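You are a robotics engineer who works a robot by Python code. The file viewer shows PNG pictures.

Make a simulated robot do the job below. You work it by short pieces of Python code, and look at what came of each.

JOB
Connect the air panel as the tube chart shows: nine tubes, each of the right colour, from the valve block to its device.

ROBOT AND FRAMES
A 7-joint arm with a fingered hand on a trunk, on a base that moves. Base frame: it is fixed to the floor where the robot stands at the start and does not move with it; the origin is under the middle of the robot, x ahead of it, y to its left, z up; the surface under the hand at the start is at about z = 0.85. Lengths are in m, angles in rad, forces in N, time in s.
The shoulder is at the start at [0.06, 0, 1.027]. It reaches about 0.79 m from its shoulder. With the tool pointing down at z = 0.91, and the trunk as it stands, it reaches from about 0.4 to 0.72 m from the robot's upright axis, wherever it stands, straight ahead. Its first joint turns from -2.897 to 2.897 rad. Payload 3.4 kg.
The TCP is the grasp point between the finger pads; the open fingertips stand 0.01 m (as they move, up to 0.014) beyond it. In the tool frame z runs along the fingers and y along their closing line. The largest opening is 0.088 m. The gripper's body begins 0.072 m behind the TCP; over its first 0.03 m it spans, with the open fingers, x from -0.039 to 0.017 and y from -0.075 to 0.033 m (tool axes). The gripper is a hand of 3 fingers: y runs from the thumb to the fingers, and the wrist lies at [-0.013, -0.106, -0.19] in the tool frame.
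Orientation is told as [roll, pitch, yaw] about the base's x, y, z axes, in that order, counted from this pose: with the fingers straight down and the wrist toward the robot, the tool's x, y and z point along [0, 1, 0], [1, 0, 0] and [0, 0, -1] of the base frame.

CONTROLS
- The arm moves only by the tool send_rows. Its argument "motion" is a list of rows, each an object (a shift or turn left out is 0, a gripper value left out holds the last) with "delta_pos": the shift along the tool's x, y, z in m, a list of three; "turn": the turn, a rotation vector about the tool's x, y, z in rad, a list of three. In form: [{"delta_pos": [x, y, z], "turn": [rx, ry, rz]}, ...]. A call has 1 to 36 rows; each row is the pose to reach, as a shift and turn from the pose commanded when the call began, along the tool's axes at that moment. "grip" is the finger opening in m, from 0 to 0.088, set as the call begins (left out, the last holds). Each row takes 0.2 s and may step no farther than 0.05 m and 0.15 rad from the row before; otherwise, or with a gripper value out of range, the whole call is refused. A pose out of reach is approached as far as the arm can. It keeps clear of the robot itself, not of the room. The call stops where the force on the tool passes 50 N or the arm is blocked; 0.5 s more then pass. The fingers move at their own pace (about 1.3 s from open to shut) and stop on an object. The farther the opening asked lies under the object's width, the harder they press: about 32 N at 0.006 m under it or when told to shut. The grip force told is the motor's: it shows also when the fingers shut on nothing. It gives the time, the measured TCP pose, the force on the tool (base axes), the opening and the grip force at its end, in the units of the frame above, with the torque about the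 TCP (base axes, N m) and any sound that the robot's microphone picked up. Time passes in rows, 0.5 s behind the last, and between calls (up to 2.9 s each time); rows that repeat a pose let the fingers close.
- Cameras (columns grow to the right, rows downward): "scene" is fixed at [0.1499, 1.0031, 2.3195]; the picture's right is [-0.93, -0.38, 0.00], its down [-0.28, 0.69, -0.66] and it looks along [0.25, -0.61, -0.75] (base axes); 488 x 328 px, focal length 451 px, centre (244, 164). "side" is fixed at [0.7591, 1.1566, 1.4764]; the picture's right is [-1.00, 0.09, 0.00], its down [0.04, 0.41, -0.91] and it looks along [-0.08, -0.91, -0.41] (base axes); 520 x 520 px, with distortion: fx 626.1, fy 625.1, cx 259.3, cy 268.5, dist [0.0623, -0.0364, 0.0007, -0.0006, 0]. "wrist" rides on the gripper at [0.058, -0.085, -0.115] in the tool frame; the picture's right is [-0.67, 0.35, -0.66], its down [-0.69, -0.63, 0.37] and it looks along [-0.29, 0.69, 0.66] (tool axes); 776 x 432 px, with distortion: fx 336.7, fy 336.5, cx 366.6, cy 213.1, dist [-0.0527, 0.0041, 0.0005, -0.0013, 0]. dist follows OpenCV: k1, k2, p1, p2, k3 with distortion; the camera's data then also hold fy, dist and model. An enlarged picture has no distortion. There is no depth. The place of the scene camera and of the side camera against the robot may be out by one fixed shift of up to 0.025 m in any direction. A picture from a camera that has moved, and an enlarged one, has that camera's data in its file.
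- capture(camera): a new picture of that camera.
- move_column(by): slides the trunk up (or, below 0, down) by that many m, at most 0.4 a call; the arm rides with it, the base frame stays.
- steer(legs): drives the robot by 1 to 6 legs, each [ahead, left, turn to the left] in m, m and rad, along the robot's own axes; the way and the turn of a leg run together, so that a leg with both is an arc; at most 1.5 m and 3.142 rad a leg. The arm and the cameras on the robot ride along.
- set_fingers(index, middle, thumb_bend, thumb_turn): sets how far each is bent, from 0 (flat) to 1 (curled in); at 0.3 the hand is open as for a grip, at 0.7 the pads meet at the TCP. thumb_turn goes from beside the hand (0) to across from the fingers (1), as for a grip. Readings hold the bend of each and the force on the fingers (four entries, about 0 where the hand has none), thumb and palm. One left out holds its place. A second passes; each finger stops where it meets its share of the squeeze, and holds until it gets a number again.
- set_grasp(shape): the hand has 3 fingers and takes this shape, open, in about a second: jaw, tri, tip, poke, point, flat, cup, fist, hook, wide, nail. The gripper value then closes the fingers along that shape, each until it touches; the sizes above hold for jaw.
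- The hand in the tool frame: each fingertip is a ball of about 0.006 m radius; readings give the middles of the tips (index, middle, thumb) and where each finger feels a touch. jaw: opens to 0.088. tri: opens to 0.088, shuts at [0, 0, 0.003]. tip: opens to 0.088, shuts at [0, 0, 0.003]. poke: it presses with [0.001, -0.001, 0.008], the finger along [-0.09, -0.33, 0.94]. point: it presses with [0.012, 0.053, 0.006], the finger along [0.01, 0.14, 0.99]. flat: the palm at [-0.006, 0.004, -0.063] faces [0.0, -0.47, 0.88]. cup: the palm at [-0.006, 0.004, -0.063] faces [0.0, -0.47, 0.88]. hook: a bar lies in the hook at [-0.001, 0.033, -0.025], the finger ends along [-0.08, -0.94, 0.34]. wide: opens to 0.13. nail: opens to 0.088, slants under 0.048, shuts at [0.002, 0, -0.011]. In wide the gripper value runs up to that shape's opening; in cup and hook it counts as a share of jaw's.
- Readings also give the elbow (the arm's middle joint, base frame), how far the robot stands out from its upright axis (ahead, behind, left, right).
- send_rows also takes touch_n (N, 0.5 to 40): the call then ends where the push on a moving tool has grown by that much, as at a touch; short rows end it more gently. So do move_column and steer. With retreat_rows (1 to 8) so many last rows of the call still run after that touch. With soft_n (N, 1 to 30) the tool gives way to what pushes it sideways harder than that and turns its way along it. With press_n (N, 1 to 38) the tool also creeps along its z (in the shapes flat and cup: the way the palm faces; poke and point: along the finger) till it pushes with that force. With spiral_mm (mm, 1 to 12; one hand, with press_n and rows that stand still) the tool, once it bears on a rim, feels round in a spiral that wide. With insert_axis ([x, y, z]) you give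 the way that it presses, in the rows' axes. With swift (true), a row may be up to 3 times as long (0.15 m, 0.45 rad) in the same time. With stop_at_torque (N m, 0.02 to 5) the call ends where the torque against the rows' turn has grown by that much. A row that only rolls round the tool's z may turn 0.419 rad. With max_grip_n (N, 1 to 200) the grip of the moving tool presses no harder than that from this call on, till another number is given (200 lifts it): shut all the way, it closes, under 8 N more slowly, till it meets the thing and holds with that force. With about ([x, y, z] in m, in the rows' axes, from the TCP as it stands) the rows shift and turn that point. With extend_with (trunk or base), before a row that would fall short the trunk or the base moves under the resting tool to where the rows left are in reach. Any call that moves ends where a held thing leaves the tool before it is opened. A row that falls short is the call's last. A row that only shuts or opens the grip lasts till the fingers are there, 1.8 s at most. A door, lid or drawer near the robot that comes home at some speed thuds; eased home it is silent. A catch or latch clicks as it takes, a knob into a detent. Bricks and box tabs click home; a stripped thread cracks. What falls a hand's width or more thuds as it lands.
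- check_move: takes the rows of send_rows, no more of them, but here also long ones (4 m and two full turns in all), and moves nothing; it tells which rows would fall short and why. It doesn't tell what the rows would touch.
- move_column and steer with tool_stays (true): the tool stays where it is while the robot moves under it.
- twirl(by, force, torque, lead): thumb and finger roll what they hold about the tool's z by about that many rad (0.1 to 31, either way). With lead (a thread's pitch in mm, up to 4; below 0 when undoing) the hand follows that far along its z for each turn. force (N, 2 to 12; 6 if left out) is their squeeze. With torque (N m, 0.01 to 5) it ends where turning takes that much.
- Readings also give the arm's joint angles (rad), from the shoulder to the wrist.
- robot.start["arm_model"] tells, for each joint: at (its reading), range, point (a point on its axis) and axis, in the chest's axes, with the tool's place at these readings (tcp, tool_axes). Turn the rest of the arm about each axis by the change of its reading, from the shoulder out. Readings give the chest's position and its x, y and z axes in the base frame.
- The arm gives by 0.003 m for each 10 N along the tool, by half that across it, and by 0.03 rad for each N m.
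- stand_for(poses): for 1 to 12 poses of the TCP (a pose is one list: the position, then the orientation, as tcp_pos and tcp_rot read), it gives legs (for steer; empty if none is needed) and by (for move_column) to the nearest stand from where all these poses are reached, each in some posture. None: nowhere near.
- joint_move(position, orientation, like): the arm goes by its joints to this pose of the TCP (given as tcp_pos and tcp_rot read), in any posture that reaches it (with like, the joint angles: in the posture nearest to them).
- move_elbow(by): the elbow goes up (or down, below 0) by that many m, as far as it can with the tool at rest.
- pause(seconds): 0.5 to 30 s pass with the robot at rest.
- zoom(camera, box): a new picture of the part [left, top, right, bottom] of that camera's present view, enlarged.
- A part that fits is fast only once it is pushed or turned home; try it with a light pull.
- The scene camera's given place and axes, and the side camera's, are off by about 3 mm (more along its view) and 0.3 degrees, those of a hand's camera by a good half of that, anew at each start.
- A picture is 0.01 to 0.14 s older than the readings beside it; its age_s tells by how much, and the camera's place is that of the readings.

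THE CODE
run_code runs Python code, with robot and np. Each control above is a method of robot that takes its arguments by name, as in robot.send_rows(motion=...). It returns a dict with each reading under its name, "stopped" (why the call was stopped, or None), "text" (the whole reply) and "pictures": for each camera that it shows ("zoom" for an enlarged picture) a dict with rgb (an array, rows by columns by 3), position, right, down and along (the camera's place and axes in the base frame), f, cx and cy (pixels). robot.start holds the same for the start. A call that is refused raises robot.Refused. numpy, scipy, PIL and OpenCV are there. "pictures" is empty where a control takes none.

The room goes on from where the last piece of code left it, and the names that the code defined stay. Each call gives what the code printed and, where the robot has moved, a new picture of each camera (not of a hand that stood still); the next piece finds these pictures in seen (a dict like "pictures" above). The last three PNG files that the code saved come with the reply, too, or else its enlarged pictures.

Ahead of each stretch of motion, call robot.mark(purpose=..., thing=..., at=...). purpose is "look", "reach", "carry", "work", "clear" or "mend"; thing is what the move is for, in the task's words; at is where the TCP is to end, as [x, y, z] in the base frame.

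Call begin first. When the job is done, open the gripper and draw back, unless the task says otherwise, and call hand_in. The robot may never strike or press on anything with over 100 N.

Request:
begin()

```text
The code runs in /workdir/runs/start0.
time: 0.0
tcp_pos: [0.1419, -0.3775, 1.172]
tcp_rot: [0.0, -0.002, 0.0]
contact_force: [0.4, 0.6, -0.3]
wrist_torque: [-0.01, -0.02, -0.01]
gripper_width: 0.0874
grasp_force: 0.0
shape: jaw
bend: [0.3, 0.3, 0.3, 0.97]
finger forces: [0.0, 0.1, 0.0, 0.0, 0.1, 0.0]
fingertips: [[0.005, 0.0487, 0.0018], [-0.0085, 0.0505, 0.0027], [0.0002, -0.0498, 0.0015]]
joint angles: [2.15, 0.271, 0.684, 1.166, 0.478, 1.689, -1.412]
elbow: [0.0254, -0.0909, 1.27]
trunk travel left (down, up): [-0.5, 0.09]
robot x, y, heading: [0.0007, -0.0012, 0.002]
stands out: [0.245, 0.245, 0.239, 0.43]
chest position: [-0.0016, 0.0013, 1.0264]
chest axes: [[1.0, 0.0, 0.001], [0.0, 1.0, 0.0001], [-0.001, -0.0001, 1.0]]
at 0 s; pictures: scene, wrist, side
```

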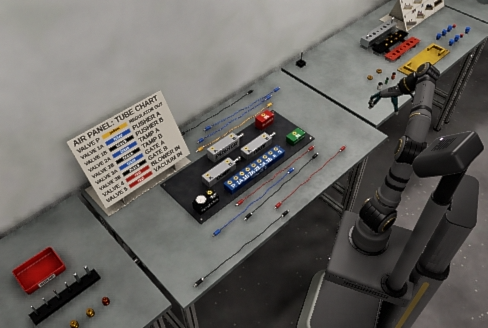

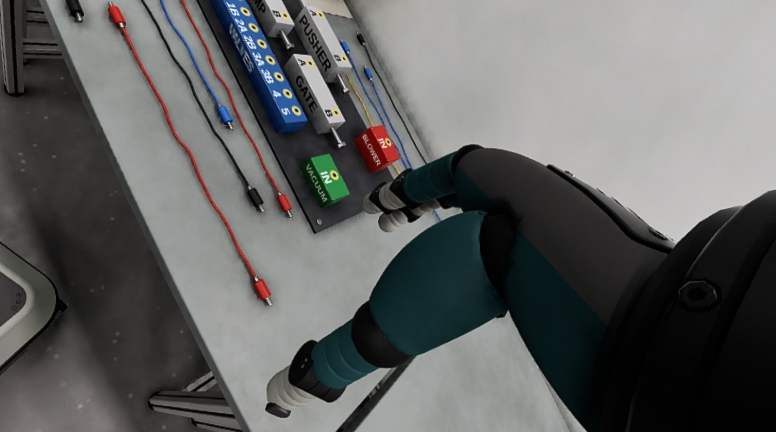

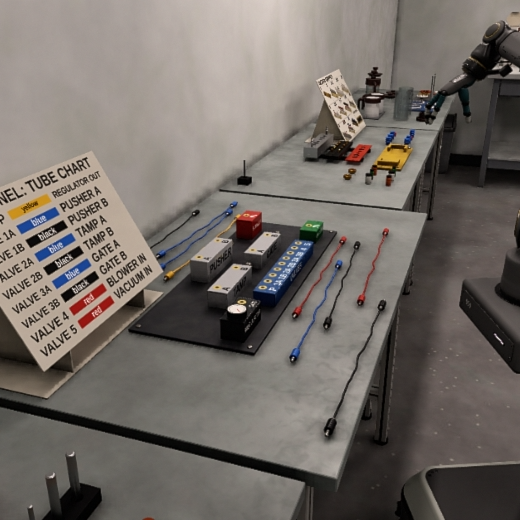

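```python
import numpy as np, cv2
from PIL import Image
print(robot.start.keys())
print(robot.start['arm_model'])
for k,v in robot.start['pictures'].items():
    print(k,{a:b for a,b in v.items() if a!='rgb'})
z1=robot.zoom(camera='scene',box=[60,80,200,220])
z2=robot.zoom(camera='scene',box=[180,80,350,250])
z3=robot.zoom(camera='side',box=[120,180,400,460])
print(z1['text'])
for z in (z1,z2,z3):
    p=z['pictures']['zoom']; print({a:b for a,b in p.items() if a!='rgb'},p['rgb'].shape)
```

```text
dict_keys(['stopped', 'text', 'time', 'tcp_pos', 'tcp_rot', 'contact_force', 'wrist_torque', 'gripper_width', 'grasp_force', 'shape', 'bend', 'finger forces', 'fingertips', 'joint angles', 'elbow', 'trunk travel left (down, up)', 'robot x, y, heading', 'stands out', 'chest position', 'chest axes', 'pictures', 'arm_model'])
{'at': [2.15007, 0.26983, 0.68452, 1.16675, 0.47787, 1.68896, -1.41249], 'range': [[-2.86234, 2.86234], [-1.46608, 2.05949], [-2.56563, 2.56563], [0.03491, 2.56563], [-2.86234, 2.86234], [-2.00713, 2.00713], [-3.00197, 3.00197]], 'point': [[0.0608, 0.0001, -0.1532], [0.061, 0.0001, 0.0003], [0.0497, -0.0173, 0.0756], [0.0274, -0.0912, 0.2442], [0.0265, -0.1827, 0.2961], [0.0378, -0.3898, 0.3361], [0.0799, -0.3898, 0.2802]], 'axis': [[-0.001, -0.0001, -1.0], [0.8368, -0.5474, -0.0008], [-0.145, -0.223, 0.964], [0.9821, 0.0858, 0.1676], [0.0534, -0.9805, 0.189], [0.789, 0.1575, 0.5939], [0.6015, -0.0011, -0.7989]], 'slides': [False, False, False, False, False, False, False], 'tcp': [0.1436, -0.3773, 0.1462], 'tool_axes': [[0.0007, 1.0, -0.0008], [1.0, -0.0007, -0.0004], [-0.0004, -0.0008, -1.0]]}
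scene {'position': array([0.1499, 1.0031, 2.3195]), 'right': array([-0.927 , -0.3751,  0.    ]), 'down': array([-0.2812,  0.695 , -0.6617]), 'along': array([ 0.2482, -0.6134, -0.7498]), 'f': 450.6, 'cx': 244.0, 'cy': 164.0, 'age_s': 0.021}
wrist {'position': array([ 0.055 , -0.3196,  1.2876]), 'right': array([ 0.3487, -0.6697,  0.6557]), 'down': array([-0.6285, -0.686 , -0.3665]), 'along': array([ 0.6953, -0.2844, -0.6601]), 'f': 336.7, 'cx': 366.6, 'cy': 213.1, 'fy': 336.5, 'dist': array([-0.0527,  0.0041,  0.0005, -0.0013,  0.    ]), 'model': 'radial', 'age_s': 0.041}
side {'position': array([0.7591, 1.1566, 1.4764]), 'right': array([-0.9957,  0.0922,  0.    ]), 'down': array([ 0.0379,  0.4092, -0.9116]), 'along': array([-0.0841, -0.9078, -0.411 ]), 'f': 626.1, 'cx': 259.3, 'cy': 268.5, 'fy': 625.1, 'dist': array([ 0.0623, -0.0364,  0.0007, -0.0006,  0.    ]), 'model': 'radial', 'age_s': 0.028}
2.34 times; it has an f, cx and cy of its own
{'position': array([0.1499, 1.0031, 2.3195]), 'right': array([-0.927 , -0.3751,  0.    ]), 'down': array([-0.2812,  0.695 , -0.6617]), 'along': array([ 0.2482, -0.6134, -0.7498]), 'f': 1055.7, 'cx': 511.1, 'cy': 196.8, 'age_s': 0.021} (328, 488, 3)
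{'position': array([0.1499, 1.0031, 2.3195]), 'right': array([-0.927 , -0.3751,  0.    ]), 'down': array([-0.2812,  0.695 , -0.6617]), 'along': array([ 0.2482, -0.6134, -0.7498]), 'f': 869.4, 'cx': 203.5, 'cy': 162.1, 'age_s': 0.021} (328, 488, 3)
{'position': array([0.7591, 1.1566, 1.4764]), 'right': array([-0.9957,  0.0922,  0.    ]), 'down': array([ 0.0379,  0.4092, -0.9116]), 'along': array([-0.0841, -0.9078, -0.411 ]), 'f': 1166.4, 'cx': 258.5, 'cy': 164.8, 'age_s': 0.028} (520, 520, 3)
at 0 s; pictures: 002_zoom.png, 003_zoom.png, 004_zoom.png
```

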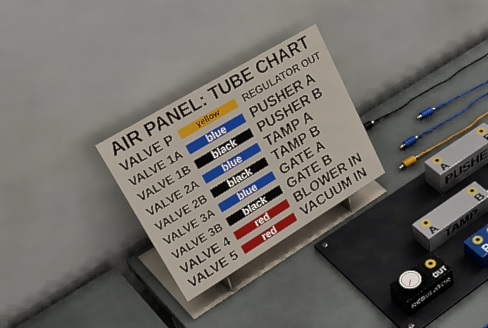

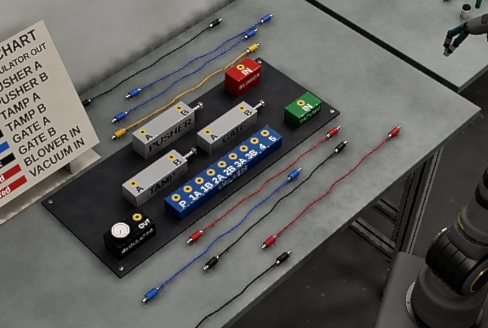

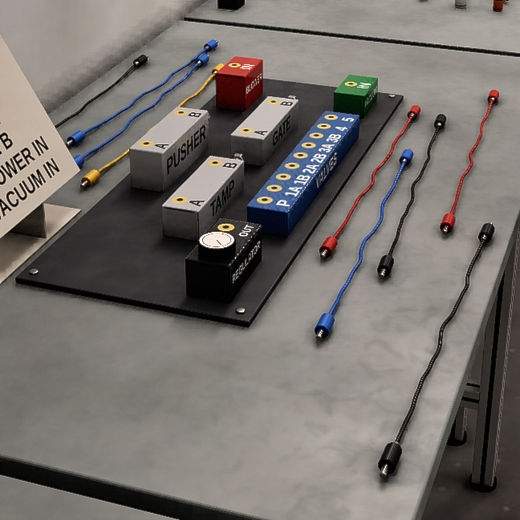

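```python
import pickle
Z={}
def zoom(cam,box,name=None):
    z=robot.zoom(camera=cam,box=box); p=z['pictures']['zoom']
    if name: Z[name]=p
    return p
def save(p,fn,s=1):
    im=Image.fromarray(p['rgb'] if isinstance(p,dict) else p)
    if s!=1: im=im.resize((int(im.width*s),int(im.height*s)),Image.BICUBIC)
    im.save(fn)
def mosaic(cam,box,nx,ny):
    # stitch zooms to a virtual pinhole with 6x magnification
    l,t,r,b=box
    base=robot.start['pictures'][cam]
    ps=[]
    for j in range(ny):
        for i in range(nx):
            bx=[l+(r-l)*i/nx-2,t+(b-t)*j/ny-2,l+(r-l)*(i+1)/nx+2,t+(b-t)*(j+1)/ny+2]
            ps.append(zoom(cam,[float(v) for v in bx]))
    return ps
ps=mosaic('scene',[170,80,355,300],3,5)
for p in ps: print({a:b for a,b in p.items() if a!='rgb'})
```

```text
{'position': array([0.1499, 1.0031, 2.3195]), 'right': array([-0.927 , -0.3751,  0.    ]), 'down': array([-0.2812,  0.695 , -0.6617]), 'along': array([ 0.2482, -0.6134, -0.7498]), 'f': 3079.0, 'cx': 538.9, 'cy': 587.7, 'age_s': 0.021}
{'position': array([0.1499, 1.0031, 2.3195]), 'right': array([-0.927 , -0.3751,  0.    ]), 'down': array([-0.2812,  0.695 , -0.6617]), 'along': array([ 0.2482, -0.6134, -0.7498]), 'f': 3079.0, 'cx': 117.6, 'cy': 587.7, 'age_s': 0.021}
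{'position': array([0.1499, 1.0031, 2.3195]), 'right': array([-0.927 , -0.3751,  0.    ]), 'down': array([-0.2812,  0.695 , -0.6617]), 'along': array([ 0.2482, -0.6134, -0.7498]), 'f': 3079.0, 'cx': -303.7, 'cy': 587.7, 'age_s': 0.021}
{'position': array([0.1499, 1.0031, 2.3195]), 'right': array([-0.927 , -0.3751,  0.    ]), 'down': array([-0.2812,  0.695 , -0.6617]), 'along': array([ 0.2482, -0.6134, -0.7498]), 'f': 3079.0, 'cx': 538.9, 'cy': 287.0, 'age_s': 0.021}
{'position': array([0.1499, 1.0031, 2.3195]), 'right': array([-0.927 , -0.3751,  0.    ]), 'down': array([-0.2812,  0.695 , -0.6617]), 'along': array([ 0.2482, -0.6134, -0.7498]), 'f': 3079.0, 'cx': 117.6, 'cy': 287.0, 'age_s': 0.021}
{'position': array([0.1499, 1.0031, 2.3195]), 'right': array([-0.927 , -0.3751,  0.    ]), 'down': array([-0.2812,  0.695 , -0.6617]), 'along': array([ 0.2482, -0.6134, -0.7498]), 'f': 3079.0, 'cx': -303.7, 'cy': 287.0, 'age_s': 0.021}
{'position': array([0.1499, 1.0031, 2.3195]), 'right': array([-0.927 , -0.3751,  0.    ]), 'down': array([-0.2812,  0.695 , -0.6617]), 'along': array([ 0.2482, -0.6134, -0.7498]), 'f': 3079.0, 'cx': 538.9, 'cy': -13.7, 'age_s': 0.021}
{'position': array([0.1499, 1.0031, 2.3195]), 'right': array([-0.927 , -0.3751,  0.    ]), 'down': array([-0.2812,  0.695 , -0.6617]), 'along': array([ 0.2482, -0.6134, -0.7498]), 'f': 3079.0, 'cx': 117.6, 'cy': -13.7, 'age_s': 0.021}
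{'position': array([0.1499, 1.0031, 2.3195]), 'right': array([-0.927 , -0.3751,  0.    ]), 'down': array([-0.2812,  0.695 , -0.6617]), 'along': array([ 0.2482, -0.6134, -0.7498]), 'f': 3079.0, 'cx': -303.7, 'cy': -13.7, 'age_s': 0.021}
{'position': array([0.1499, 1.0031, 2.3195]), 'right': array([-0.927 , -0.3751,  0.    ]), 'down': array([-0.2812,  0.695 , -0.6617]), 'along': array([ 0.2482, -0.6134, -0.7498]), 'f': 3079.0, 'cx': 538.9, 'cy': -314.3, 'age_s': 0.021}
{'position': array([0.1499, 1.0031, 2.3195]), 'right': array([-0.927 , -0.3751,  0.    ]), 'down': array([-0.2812,  0.695 , -0.6617]), 'along': array([ 0.2482, -0.6134, -0.7498]), 'f': 3079.0, 'cx': 117.6, 'cy': -314.3, 'age_s': 0.021}
{'position': array([0.1499, 1.0031, 2.3195]), 'right': array([-0.927 , -0.3751,  0.    ]), 'down': array([-0.2812,  0.695 , -0.6617]), 'along': array([ 0.2482, -0.6134, -0.7498]), 'f': 3079.0, 'cx': -303.7, 'cy': -314.3, 'age_s': 0.021}
{'position': array([0.1499, 1.0031, 2.3195]), 'right': array([-0.927 , -0.3751,  0.    ]), 'down': array([-0.2812,  0.695 , -0.6617]), 'along': array([ 0.2482, -0.6134, -0.7498]), 'f': 3079.0, 'cx': 538.9, 'cy': -615.0, 'age_s': 0.021}
{'position': array([0.1499, 1.0031, 2.3195]), 'right': array([-0.927 , -0.3751,  0.    ]), 'down': array([-0.2812,  0.695 , -0.6617]), 'along': array([ 0.2482, -0.6134, -0.7498]), 'f': 3079.0, 'cx': 117.6, 'cy': -615.0, 'age_s': 0.021}
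{'position': array([0.1499, 1.0031, 2.3195]), 'right': array([-0.927 , -0.3751,  0.    ]), 'down': array([-0.2812,  0.695 , -0.6617]), 'along': array([ 0.2482, -0.6134, -0.7498]), 'f': 3079.0, 'cx': -303.7, 'cy': -615.0, 'age_s': 0.021}
at 0 s; pictures: 017_zoom.png, 018_zoom.png, 019_zoom.png
```

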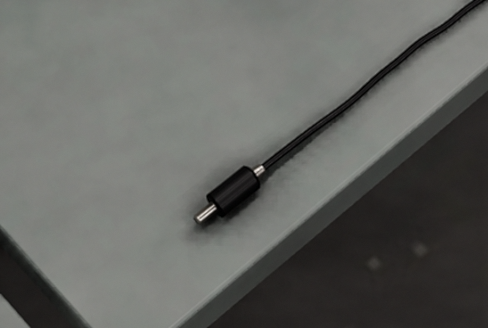

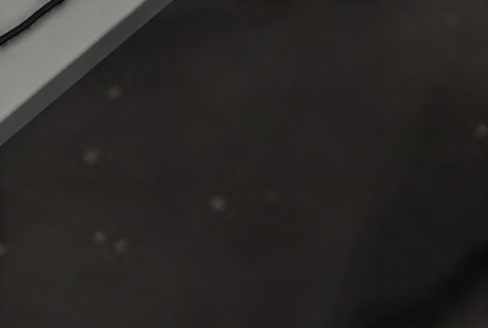

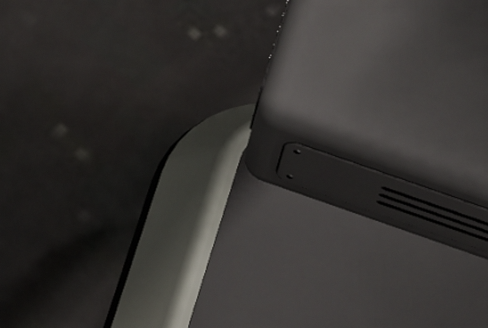

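```python
def stitch(cam,box,mag=6,tile=None):
    base=robot.start['pictures'][cam]
    H,W=base['rgb'].shape[:2]
    tw,th=W/mag,H/mag
    l,t,r,b=box
    nx=int(np.ceil((r-l)/(tw*0.9))); ny=int(np.ceil((b-t)/(th*0.9)))
    f=base['f']*mag; cx=(base['cx']-l)*mag; cy=(base['cy']-t)*mag
    OW,OH=int((r-l)*mag),int((b-t)*mag)
    acc=np.zeros((OH,OW,3)); wt=np.zeros((OH,OW))
    for j in range(ny):
        for i in range(nx):
            x0=l+(r-l-tw)*i/max(nx-1,1); y0=t+(b-t-th)*j/max(ny-1,1)
            p=zoom(cam,[float(x0),float(y0),float(x0+tw),float(y0+th)])
            s=f/p['f']
            M=np.array([[s,0,cx-s*p['cx']],[0,s,cy-s*p['cy']]])
            # pixel centre convention: shift half pixel
            M[0,2]+= (s-1)*0.5; M[1,2]+=(s-1)*0.5
            w=np.zeros(p['rgb'].shape[:2],np.float32); w[2:-2,2:-2]=1
            ww=cv2.warpAffine(w,M,(OW,OH))
            acc+=cv2.warpAffine(p['rgb'].astype(np.float32),M,(OW,OH),flags=cv2.INTER_CUBIC)*ww[...,None]; wt+=ww
    out=(acc/np.maximum(wt,1e-6)[...,None]).clip(0,255).astype(np.uint8)
    return dict(rgb=out,position=p['position'],right=p['right'],down=p['down'],along=p['along'],f=f,cx=cx,cy=cy)
SC=stitch('scene',[170,80,355,295])
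SD=stitch('side',[125,190,400,450])
save(SC,'sc.png'); save(SD,'sd.png')
print(SC['rgb'].shape,SD['rgb'].shape)
```

```text
(1290, 1110, 3) (1560, 1650, 3)
at 0 s; pictures: sc.png, sd.png
```

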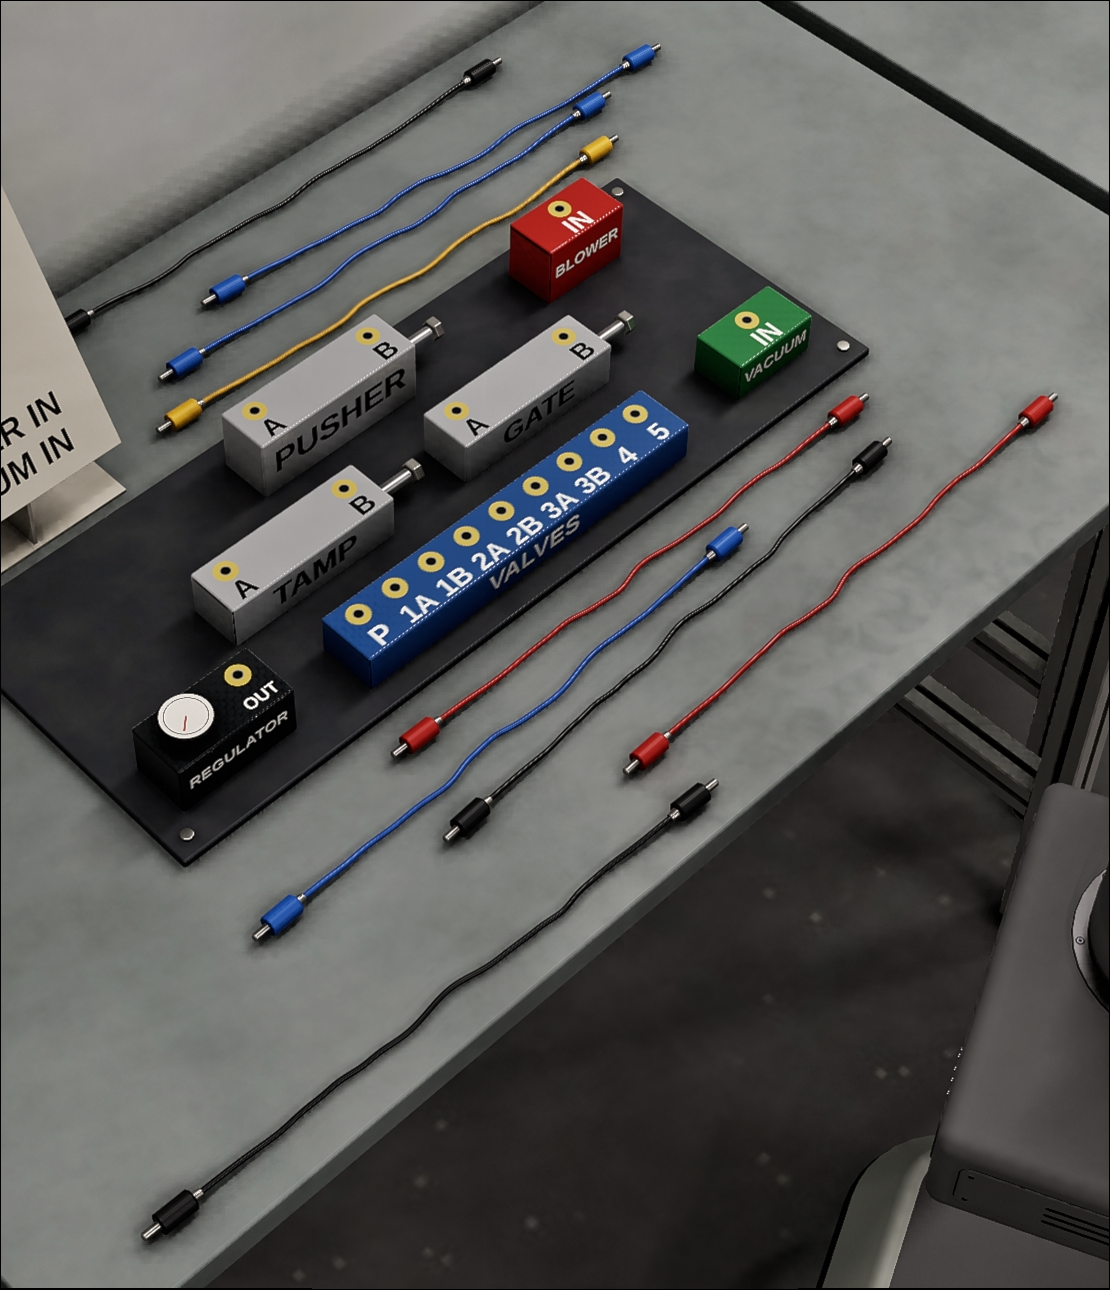

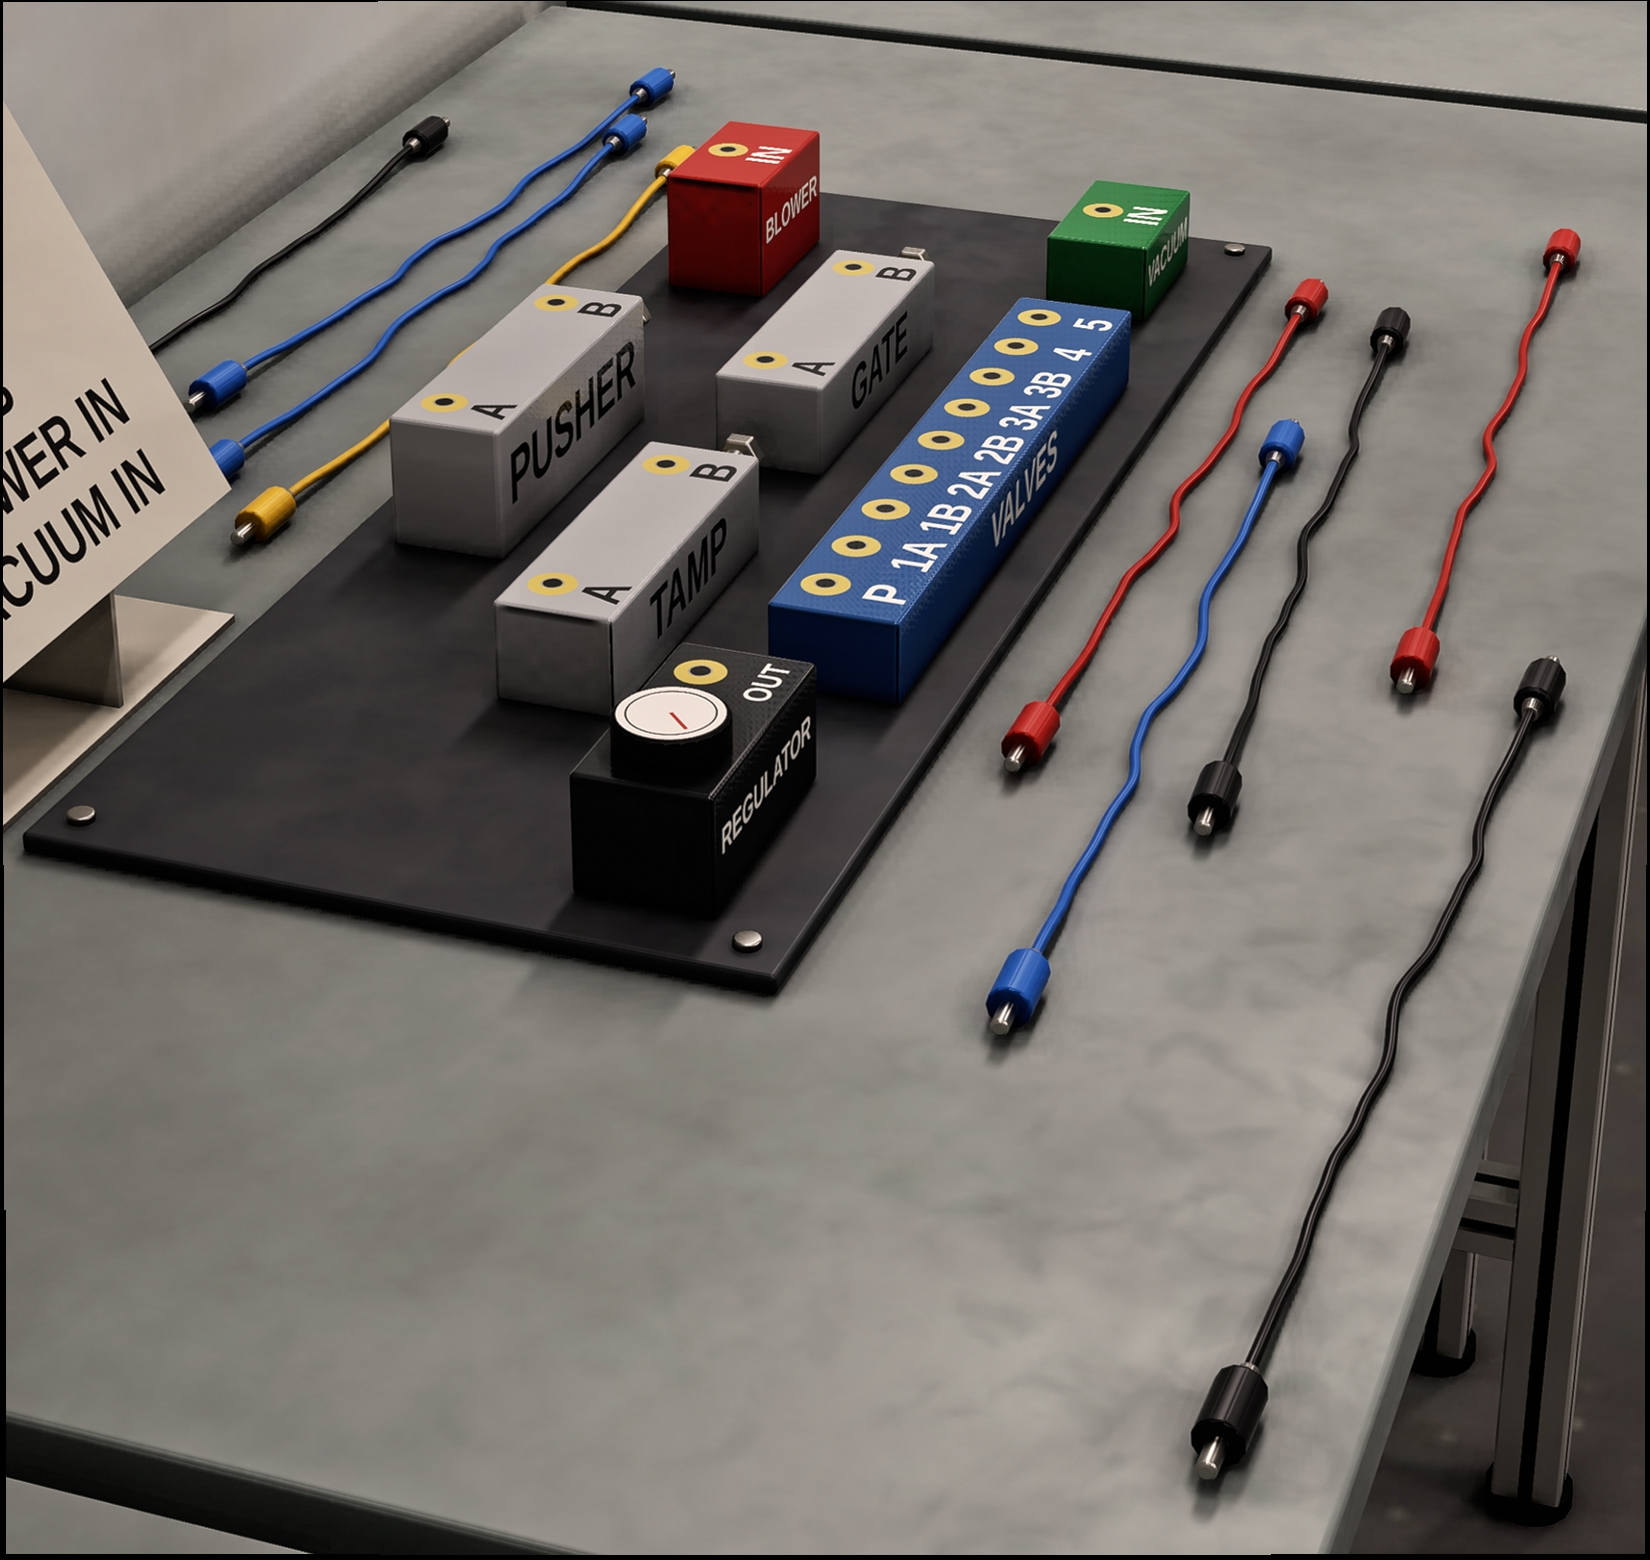

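```python
def stitch2(cam,box,mag=4):
    base=robot.start['pictures'][cam]
    H,W=base['rgb'].shape[:2]
    tw,th=W/mag,H/mag
    l,t,r,b=box
    nx=max(1,int(np.ceil((r-l)/(tw*0.8)))); ny=max(1,int(np.ceil((b-t)/(th*0.8))))
    f=base['f']*mag; cx=(base['cx']-l)*mag; cy=(base['cy']-t)*mag
    OW,OH=int((r-l)*mag),int((b-t)*mag)
    acc=np.zeros((OH,OW,3)); wt=np.zeros((OH,OW))
    for j in range(ny):
        for i in range(nx):
            x0=l+(r-l-tw)*i/max(nx-1,1); y0=t+(b-t-th)*j/max(ny-1,1)
            p=zoom(cam,[float(x0),float(y0),float(x0+tw),float(y0+th)])
            s=f/p['f']
            M=np.array([[s,0,cx-s*p['cx']],[0,s,cy-s*p['cy']]])
            M[0,2]+= (s-1)*0.5; M[1,2]+=(s-1)*0.5
            w=np.zeros(p['rgb'].shape[:2],np.float32); w[2:-2,2:-2]=1
            ww=cv2.warpAffine(w,M,(OW,OH))
            acc+=cv2.warpAffine(p['rgb'].astype(np.float32),M,(OW,OH),flags=cv2.INTER_CUBIC)*ww[...,None]; wt+=ww
    out=(acc/np.maximum(wt,1e-6)[...,None]).clip(0,255).astype(np.uint8)
    return dict(rgb=out,position=p['position'],right=p['right'],down=p['down'],along=p['along'],f=f,cx=cx,cy=cy)
W0=stitch2('wrist',[50,0,450,320],4)
save(W0,'w0.png')
def ray(p,u,v):
    if 'dist' in p and p.get('dist') is not None:
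        K=np.array([[p['f'],0,p['cx']],[0,p.get('fy',p['f']),p['cy']],[0,0,1]])
        x,y=cv2.undistortPoints(np.array([[[u,v]]],float),K,np.array(p['dist']))[0,0]
    else:
        x=(u-p['cx'])/p['f']; y=(v-p['cy'])/p['f']
    d=np.array(p['along'])+x*np.array(p['right'])+y*np.array(p['down'])
    return np.array(p['position'],float),d/np.linalg.norm(d)
def proj(p,X):
    d=np.array(X)-p['position']; z=d@p['along']; x=d@p['right']/z; y=d@p['down']/z
    if 'dist' in p and p.get('dist') is not None:
        k1,k2,p1,p2,k3=p['dist']; r2=x*x+y*y; g=1+k1*r2+k2*r2*r2+k3*r2**3
        x,y=x*g+2*p1*x*y+p2*(r2+2*x*x), y*g+p1*(r2+2*y*y)+2*p2*x*y
    return np.array([p['cx']+p['f']*x,p['cy']+p.get('fy',p['f'])*y])
def tri(obs):
    A=np.zeros((3,3));b=np.zeros(3);rs=[ray(p,*uv) for p,uv in obs]
    for o,d in rs:
        M=np.eye(3)-np.outer(d,d);A+=M;b+=M@o
    X=np.linalg.solve(A,b)
    return X,[np.linalg.norm(np.cross(X-o,d)) for o,d in rs]
def onz(p,uv,z):
    o,d=ray(p,*uv); return o+d*(z-o[2])/d[2]
ports_px={'P':((358,614),(825,583)),'1A':((394,588),(856,545)),'1B':((430,561),(885,509)),'2A':((466,536),(914,473)),'2B':((501,511),(941,440)),'3A':((535,486),(966,407)),'3B':((569,462),(991,376)),'4':((602,438),(1015,346)),'5':((635,414),(1038,317)),
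'REG':((237,675),(700,671)),'TA':((225,571),(552,583)),'TB':((344,489),(665,464)),'PA':((254,411),(444,402)),'PB':((367,336),(556,303)),'GA':((456,411),(765,360)),'GB':((562,336),(852,267)),'BL':((559,208),(727,150)),'VA':((746,320),(1102,210))}
for k,(a,b) in ports_px.items():
    X,e=tri([(SC,a),(SD,b)]); print(k,X.round(4),np.round(e,4))
```

```text
P [ 0.6408 -0.0555  0.8839] [0.0012 0.0012]
1A [ 0.6266 -0.0855  0.8843] [0.0014 0.0014]
1B [ 0.6126 -0.1174  0.8839] [0.0018 0.0018]
2A [ 0.5979 -0.1478  0.8843] [0.0016 0.0016]
2B [ 0.5836 -0.179   0.884 ] [0.0017 0.0017]
3A [ 0.5697 -0.2099  0.8842] [0.0017 0.0017]
3B [ 0.5553 -0.2408  0.8841] [0.0017 0.0017]
4 [ 0.5412 -0.2715  0.8843] [0.0018 0.0018]
5 [ 0.5269 -0.303   0.8842] [0.0019 0.0019]
REG [0.6914 0.0306 0.8947] [0.0009 0.0009]
TA [ 0.7389 -0.0518  0.89  ] [0.0011 0.0011]
TB [ 0.6929 -0.1521  0.8899] [0.0013 0.0013]
PA [ 0.7765 -0.184   0.9055] [0.0016 0.0016]
PB [ 0.7305 -0.2841  0.9056] [0.0021 0.0021]
GA [ 0.6469 -0.2515  0.8903] [0.0019 0.0019]
GB [ 0.6014 -0.3513  0.8912] [0.0025 0.0025]
BL [ 0.6472 -0.4672  0.9056] [0.0028 0.0028]
VA [ 0.4804 -0.4227  0.887 ] [0.0026 0.0026]
at 0 s; pictures: w0.png
```

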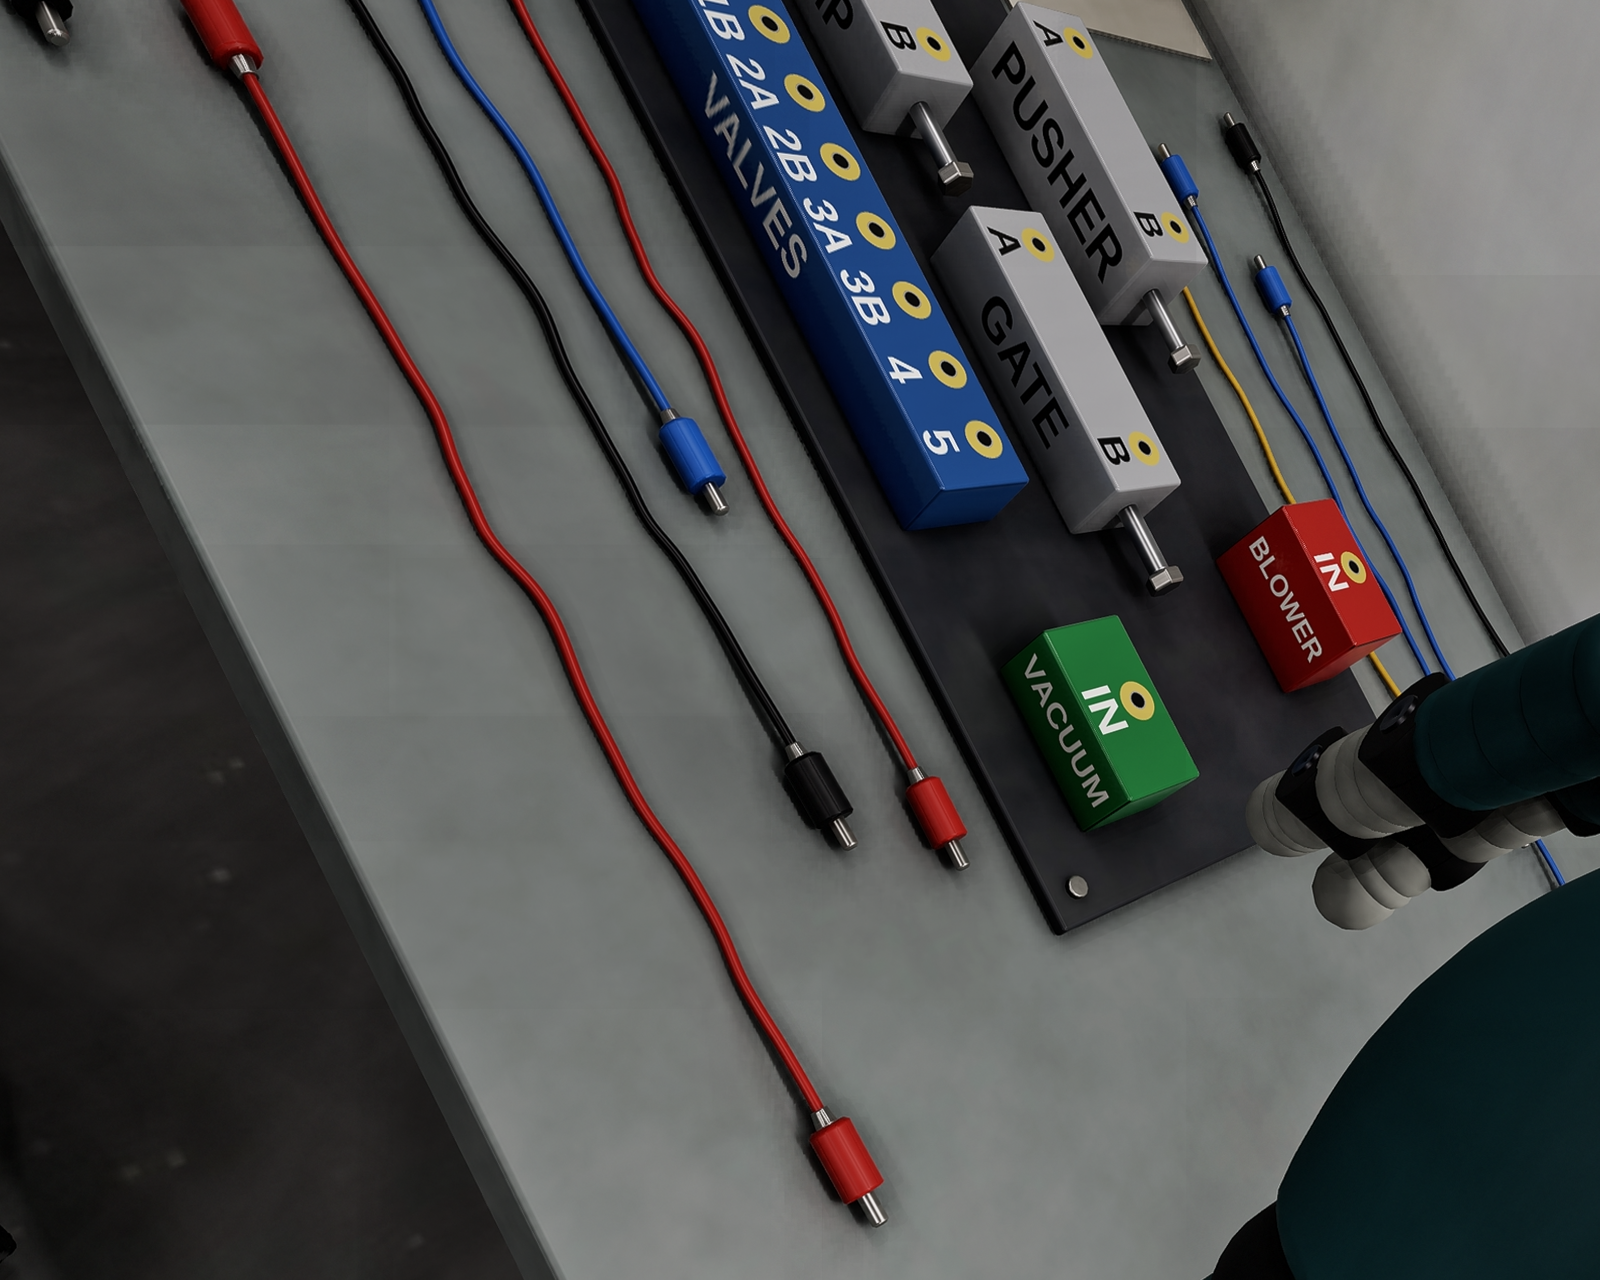

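```python
w_px={'1B':(769,23),'2A':(804,93),'2B':(840,162),'3A':(876,231),'3B':(911,300),'4':(947,370),'5':(983,439),'TB':(933,45),'PA':(1077,42),'PB':(1174,227),'GA':(1038,245),'GB':(1144,448),'BL':(1353,567),'VA':(1137,700)}
def ring_center(p,uv,rad=30):
    img=p['rgb'].astype(float); u,v=map(int,map(round,uv))
    x0,y0=max(u-rad,0),max(v-rad,0)
    sub=img[y0:v+rad+1,x0:u+rad+1]
    R,G,B=sub[...,0],sub[...,1],sub[...,2]
    m=((G-B)>35)&((R-B)>45)&(G>90)&(R>G*0.95)&(G>R*0.7)
    m=cv2.morphologyEx(m.astype(np.uint8),cv2.MORPH_CLOSE,np.ones((3,3)))
    cs,_=cv2.findContours(m,cv2.RETR_EXTERNAL,cv2.CHAIN_APPROX_NONE)
    best=None
    for c in cs:
        if len(c)<15: continue
        h=cv2.convexHull(c); M=cv2.moments(h)
        if M['m00']<20: continue
        ctr=np.array([M['m10'],M['m01']])/M['m00']+[x0,y0]
        d=np.linalg.norm(ctr-uv)
        if best is None or d<best[0]: best=(d,ctr,cv2.fitEllipse(c))
    return best
OBS={}
for k,(a,b) in ports_px.items():
    ra=ring_center(SC,a,20); rb=ring_center(SD,b,32)
    OBS[k]={'SC':ra[1],'SD':rb[1]}
    if k in w_px:
        rc=ring_center(W0,w_px[k],30); OBS[k]['W0']=rc[1]
    print(k,{c:np.round(v,1) for c,v in OBS[k].items()},np.round(rb[2][1],1))
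h1=zoom('side',[400,0,520,140]); h2=zoom('scene',[360,50,460,130]); h3=zoom('scene',[250,150,488,328])
save(h1,'h1.png',1.5); save(h2,'h2.png',2); save(h3,'h3.png',2)
```

```text
P {'SC': array([358. , 613.8]), 'SD': array([825.3, 583.9])} [20.4 48.4]
1A {'SC': array([394.6, 587.4]), 'SD': array([855.8, 545.5])} [19.4 47.3]
1B {'SC': array([430.6, 561.3]), 'SD': array([885.4, 508.7]), 'W0': array([768.6,  23.7])} [18.7 46.2]
2A {'SC': array([466.1, 535.7]), 'SD': array([913.6, 473.7]), 'W0': array([804.1,  92.4])} [17.7 45.4]
2B {'SC': array([500.9, 510.4]), 'SD': array([940.6, 439.7]), 'W0': array([839.8, 161.3])} [17.1 44.3]
3A {'SC': array([535.1, 485.6]), 'SD': array([966.6, 407.4]), 'W0': array([875.4, 230.3])} [16.3 43.5]
3B {'SC': array([568.9, 461.4]), 'SD': array([991.6, 376.1]), 'W0': array([911.2, 299.5])} [15.8 42.5]
4 {'SC': array([602.2, 437.2]), 'SD': array([1015.8,  346.2]), 'W0': array([947.1, 369. ])} [15. 42.]
5 {'SC': array([634.7, 413.6]), 'SD': array([1038.9,  317. ]), 'W0': array([983.3, 438.9])} [14.3 41.1]
REG {'SC': array([237.3, 674.6]), 'SD': array([700.2, 671.6])} [24.5 53.2]
TA {'SC': array([225. , 570.7]), 'SD': array([552.1, 583.7])} [22.  50.7]
TB {'SC': array([343.7, 488.5]), 'SD': array([665.7, 464.3]), 'W0': array([932.8,  43.7])} [19.2 46.9]
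PA {'SC': array([254.1, 410.6]), 'SD': array([444. , 402.2]), 'W0': array([1077.7,   42.4])} [18.2 46.5]
PB {'SC': array([367.5, 335.6]), 'SD': array([555.9, 302.4]), 'W0': array([1174.6,  227.1])} [16.1 43.6]
GA {'SC': array([456. , 410.5]), 'SD': array([764.9, 360. ]), 'W0': array([1037.4,  244.4])} [16.5 44.4]
GB {'SC': array([563.1, 336.3]), 'SD': array([853.1, 267.4]), 'W0': array([1143.5,  448.1])} [15.  41.2]
BL {'SC': array([559. , 208.5]), 'SD': array([727.7, 149.5]), 'W0': array([1352.9,  567. ])} [11.5 38.6]
VA {'SC': array([746.6, 319.9]), 'SD': array([1102.7,  210. ]), 'W0': array([1136.8,  700.3])} [12.4 39. ]
at 0 s; pictures: h1.png, h2.png, h3.png
```

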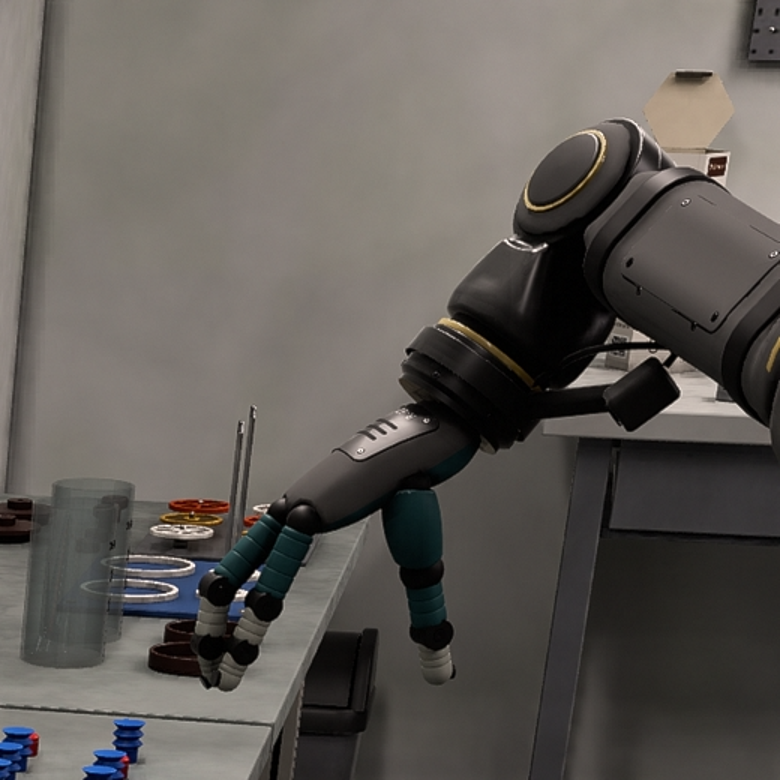

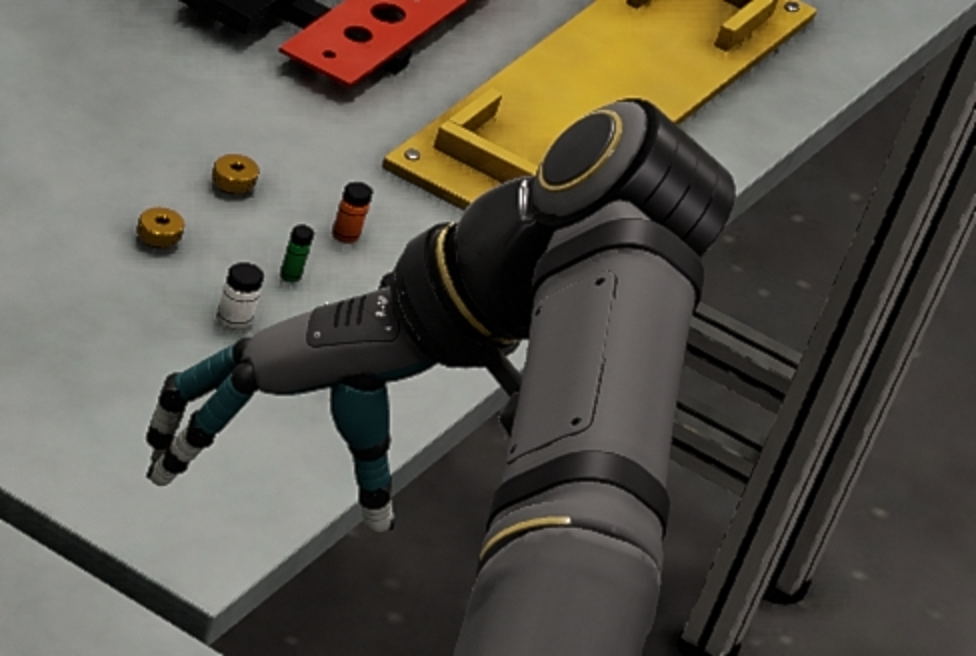

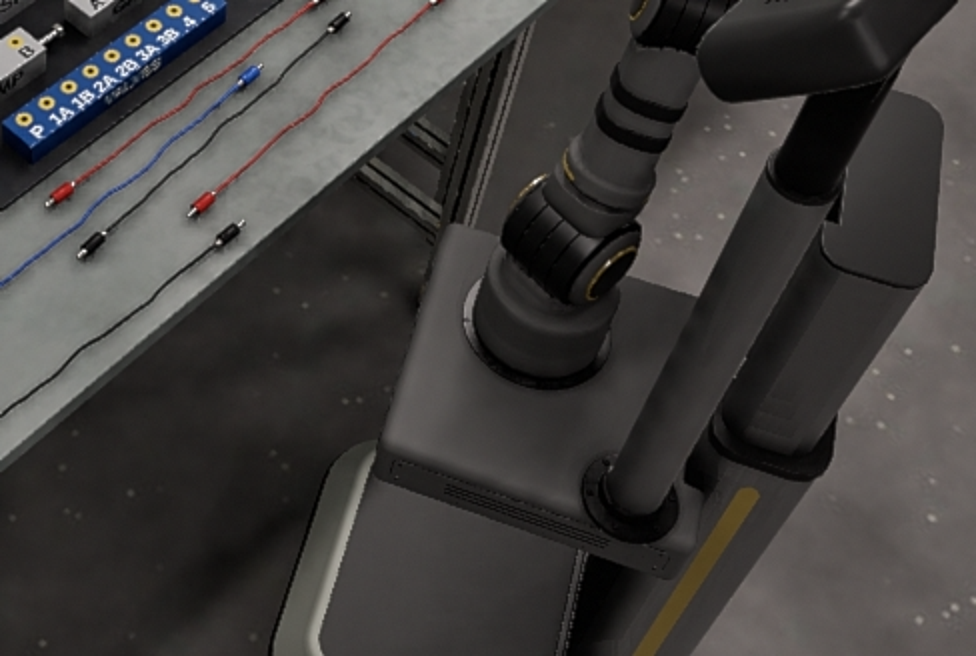

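```python
from scipy.spatial.transform import Rotation as Rot
from scipy.optimize import least_squares
np.set_printoptions(precision=4,suppress=True,linewidth=160)
def adj(p,dt,dr):
    q=dict(p); R=Rot.from_rotvec(dr).as_matrix()
    M=np.array([p['right'],p['down'],p['along']]).T
    U,_,Vt=np.linalg.svd(M); M=R@U@Vt
    q['right'],q['down'],q['along']=M.T; q['position']=np.array(p['position'])+dt
    return q
names=list(OBS)
X0=np.array([tri([(SC,OBS[k]['SC']),(SD,OBS[k]['SD'])])[0] for k in names])
def cams(x):
    return {'SC':adj(SC,x[0:3]+x[3:6],x[6:9]),'SD':adj(SD,x[0:3]+x[9:12],x[12:15]),'W0':adj(W0,x[15:18],x[18:21])}
def res(x):
    C=cams(x); X=x[21:].reshape(-1,3); r=[]
    for k,Xk in zip(names,X):
        for c,uv in OBS[k].items(): r+=list((proj(C[c],Xk)-uv)/0.5)
    r+=list(x[0:3]/0.015)+list(x[3:6]/0.003)+list(x[6:9]/0.004)+list(x[9:12]/0.003)+list(x[12:15]/0.004)+list(x[15:18]/0.0015)+list(x[18:21]/0.0025)
    r+=list((X[:9,2]-X[:9,2].mean())/0.0002)
    return np.array(r)
s=least_squares(res,np.r_[np.zeros(21),X0.ravel()])
print(s.x[:21].reshape(-1,3),np.sqrt(np.mean(s.fun**2)))
C=cams(s.x); PORT=dict(zip(names,s.x[21:].reshape(-1,3)))
d=PORT['P']-PORT['5']; yaw=np.arctan2(d[1],d[0])-np.pi/2; print('yaw',yaw,np.linalg.norm(d))
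RT=Rot.from_euler('z',yaw).as_matrix()
T=lambda X: RT.T@np.array(X)
B=lambda X: RT@np.array(X)
for k in names: print(k,PORT[k],T(PORT[k]))
pl={'red1L':((419,735),(1031,733)),'red1R':((847,409),(1305,299)),'blue1L':((281,914),(1018,985)),'blue1R':((727,542),(1282,443)),'blk1L':((470,817),(1215,792)),'blk1R':((872,456),(1390,329)),'red2L':((649,750),(1414,655)),'red2R':((1038,409),(1561,247)),'blk2L':((175,1210),(1229,1410)),'blk2R':((693,799),(1540,686)),
'yelL':((183,413),(265,513)),'blue3L':((228,290),(218,382)),'blue2R':((591,106),(626,133)),'blue3R':((641,57),(652,86)),'blk3R':((481,72),(426,136))}
for k,(a,b) in pl.items():
    X,e=tri([(C['SC'],a),(C['SD'],b)]); print(k,T(X),np.round(e,4))
for uv in [(180,1287),(1105,508),(540,2),(60,298),(762,2),(1105,212)]: print('edge',T(onz(C['SC'],uv,0.85)))
print('chart foot',T(onz(C['SC'],(125,489),0.852)),T(tri([(C['SC'],(121,442)),(C['SD'],(231,490))])[0]))
```

```text
[[-0.004   0.0166  0.01  ]
 [ 0.0015  0.     -0.    ]
 [ 0.0033 -0.0016 -0.0039]
 [-0.0017  0.0007  0.0004]
 [ 0.0007 -0.0005  0.0019]
 [ 0.     -0.0002 -0.0001]
 [-0.0022  0.0003  0.0001]] 0.22509295209636154
yaw -0.43275670556651935 0.27200254488453474
P [ 0.637  -0.0352  0.8936] [0.593  0.2352 0.8936]
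1A [ 0.6228 -0.066   0.8936] [0.593  0.2012 0.8936]
1B [ 0.6085 -0.0968  0.8937] [0.593  0.1673 0.8937]
2A [ 0.5942 -0.1277  0.8936] [0.593  0.1332 0.8936]
2B [ 0.5799 -0.1587  0.8937] [0.593  0.0992 0.8937]
3A [ 0.5657 -0.1895  0.8936] [0.593  0.0652 0.8936]
3B [ 0.5514 -0.2203  0.8936] [0.593  0.0312 0.8936]
4 [ 0.5371 -0.2512  0.8936] [ 0.593  -0.0028  0.8936]
5 [ 0.5229 -0.2821  0.8937] [ 0.593  -0.0368  0.8937]
REG [0.6875 0.0504 0.9046] [0.603  0.334  0.9046]
TA [ 0.735  -0.0321  0.8995] [0.6808 0.2791 0.8995]
TB [ 0.6889 -0.1319  0.8996] [0.6807 0.1691 0.8996]
PA [ 0.7724 -0.1649  0.9146] [0.7704 0.1742 0.9146]
PB [ 0.7263 -0.2649  0.9145] [0.7704 0.0641 0.9145]
GA [ 0.6429 -0.2316  0.8996] [0.6808 0.0594 0.8996]
GB [ 0.5967 -0.3316  0.8996] [ 0.6807 -0.0508  0.8996]
BL [ 0.6426 -0.4462  0.9145] [ 0.7705 -0.1356  0.9145]
VA [ 0.4761 -0.4024  0.8957] [ 0.601  -0.1657  0.8957]
red1L [0.5082 0.258  0.8596] [0.0002 0.0002]
red1R [ 0.5088 -0.1795  0.8593] [0.0004 0.0004]
blue1L [0.465  0.4188 0.8603] [0. 0.]
blue1R [ 0.482  -0.0185  0.8593] [0.0005 0.0005]
blk1L [0.4364 0.2795 0.8605] [0.0005 0.0005]
blk1R [ 0.4652 -0.1571  0.8591] [0.0006 0.0006]
red2L [0.3929 0.1551 0.8604] [0.0003 0.0003]
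red2R [ 0.4104 -0.2822  0.86  ] [0.0004 0.0004]
blk2L [0.3537 0.5987 0.8604] [0.0001 0.0001]
blk2R [0.3457 0.1624 0.8595] [0.0003 0.0003]
yelL [0.8468 0.1825 0.8591] [0.0001 0.0001]
blue3L [0.9238 0.0738 0.8606] [0.0009 0.0009]
blue2R [ 0.8831 -0.2875  0.8594] [0.0004 0.0004]
blue3R [ 0.8995 -0.3645  0.8582] [0.0006 0.0006]
blk3R [ 0.9783 -0.2525  0.8583] [0.0002 0.0002]
edge [0.3188 0.6248 0.85  ]
edge [ 0.3193 -0.2477  0.85  ]
edge [ 1.0177 -0.362   0.85  ]
edge [1.015  0.1682 0.85  ]
edge [ 0.8846 -0.5018  0.85  ]
edge [ 0.5139 -0.5019  0.85  ]
chart foot [0.8229 0.2581 0.852 ] [0.8187 0.2587 0.9064]
at 0 s; pictures: none, as the robot has not moved
```

```python
a=zoom('wrist',[225,265,300,315]); b=zoom('wrist',[250,330,380,425]); c=zoom('wrist',[350,150,480,245])
save(a,'a.png',1.5); save(b,'b.png',1.5); save(c,'c.png',1.5)
Z['a']=a
print({k:v for k,v in a.items() if k!='rgb'})
```

```text
{'position': array([ 0.055 , -0.3196,  1.2876]), 'right': array([ 0.3487, -0.6697,  0.6557]), 'down': array([-0.6285, -0.686 , -0.3665]), 'along': array([ 0.6953, -0.2844, -0.6601]), 'f': 2865.0, 'cx': 1281.5, 'cy': -442.7, 'age_s': 0.041}
at 0 s; pictures: a.png, b.png, c.png
```

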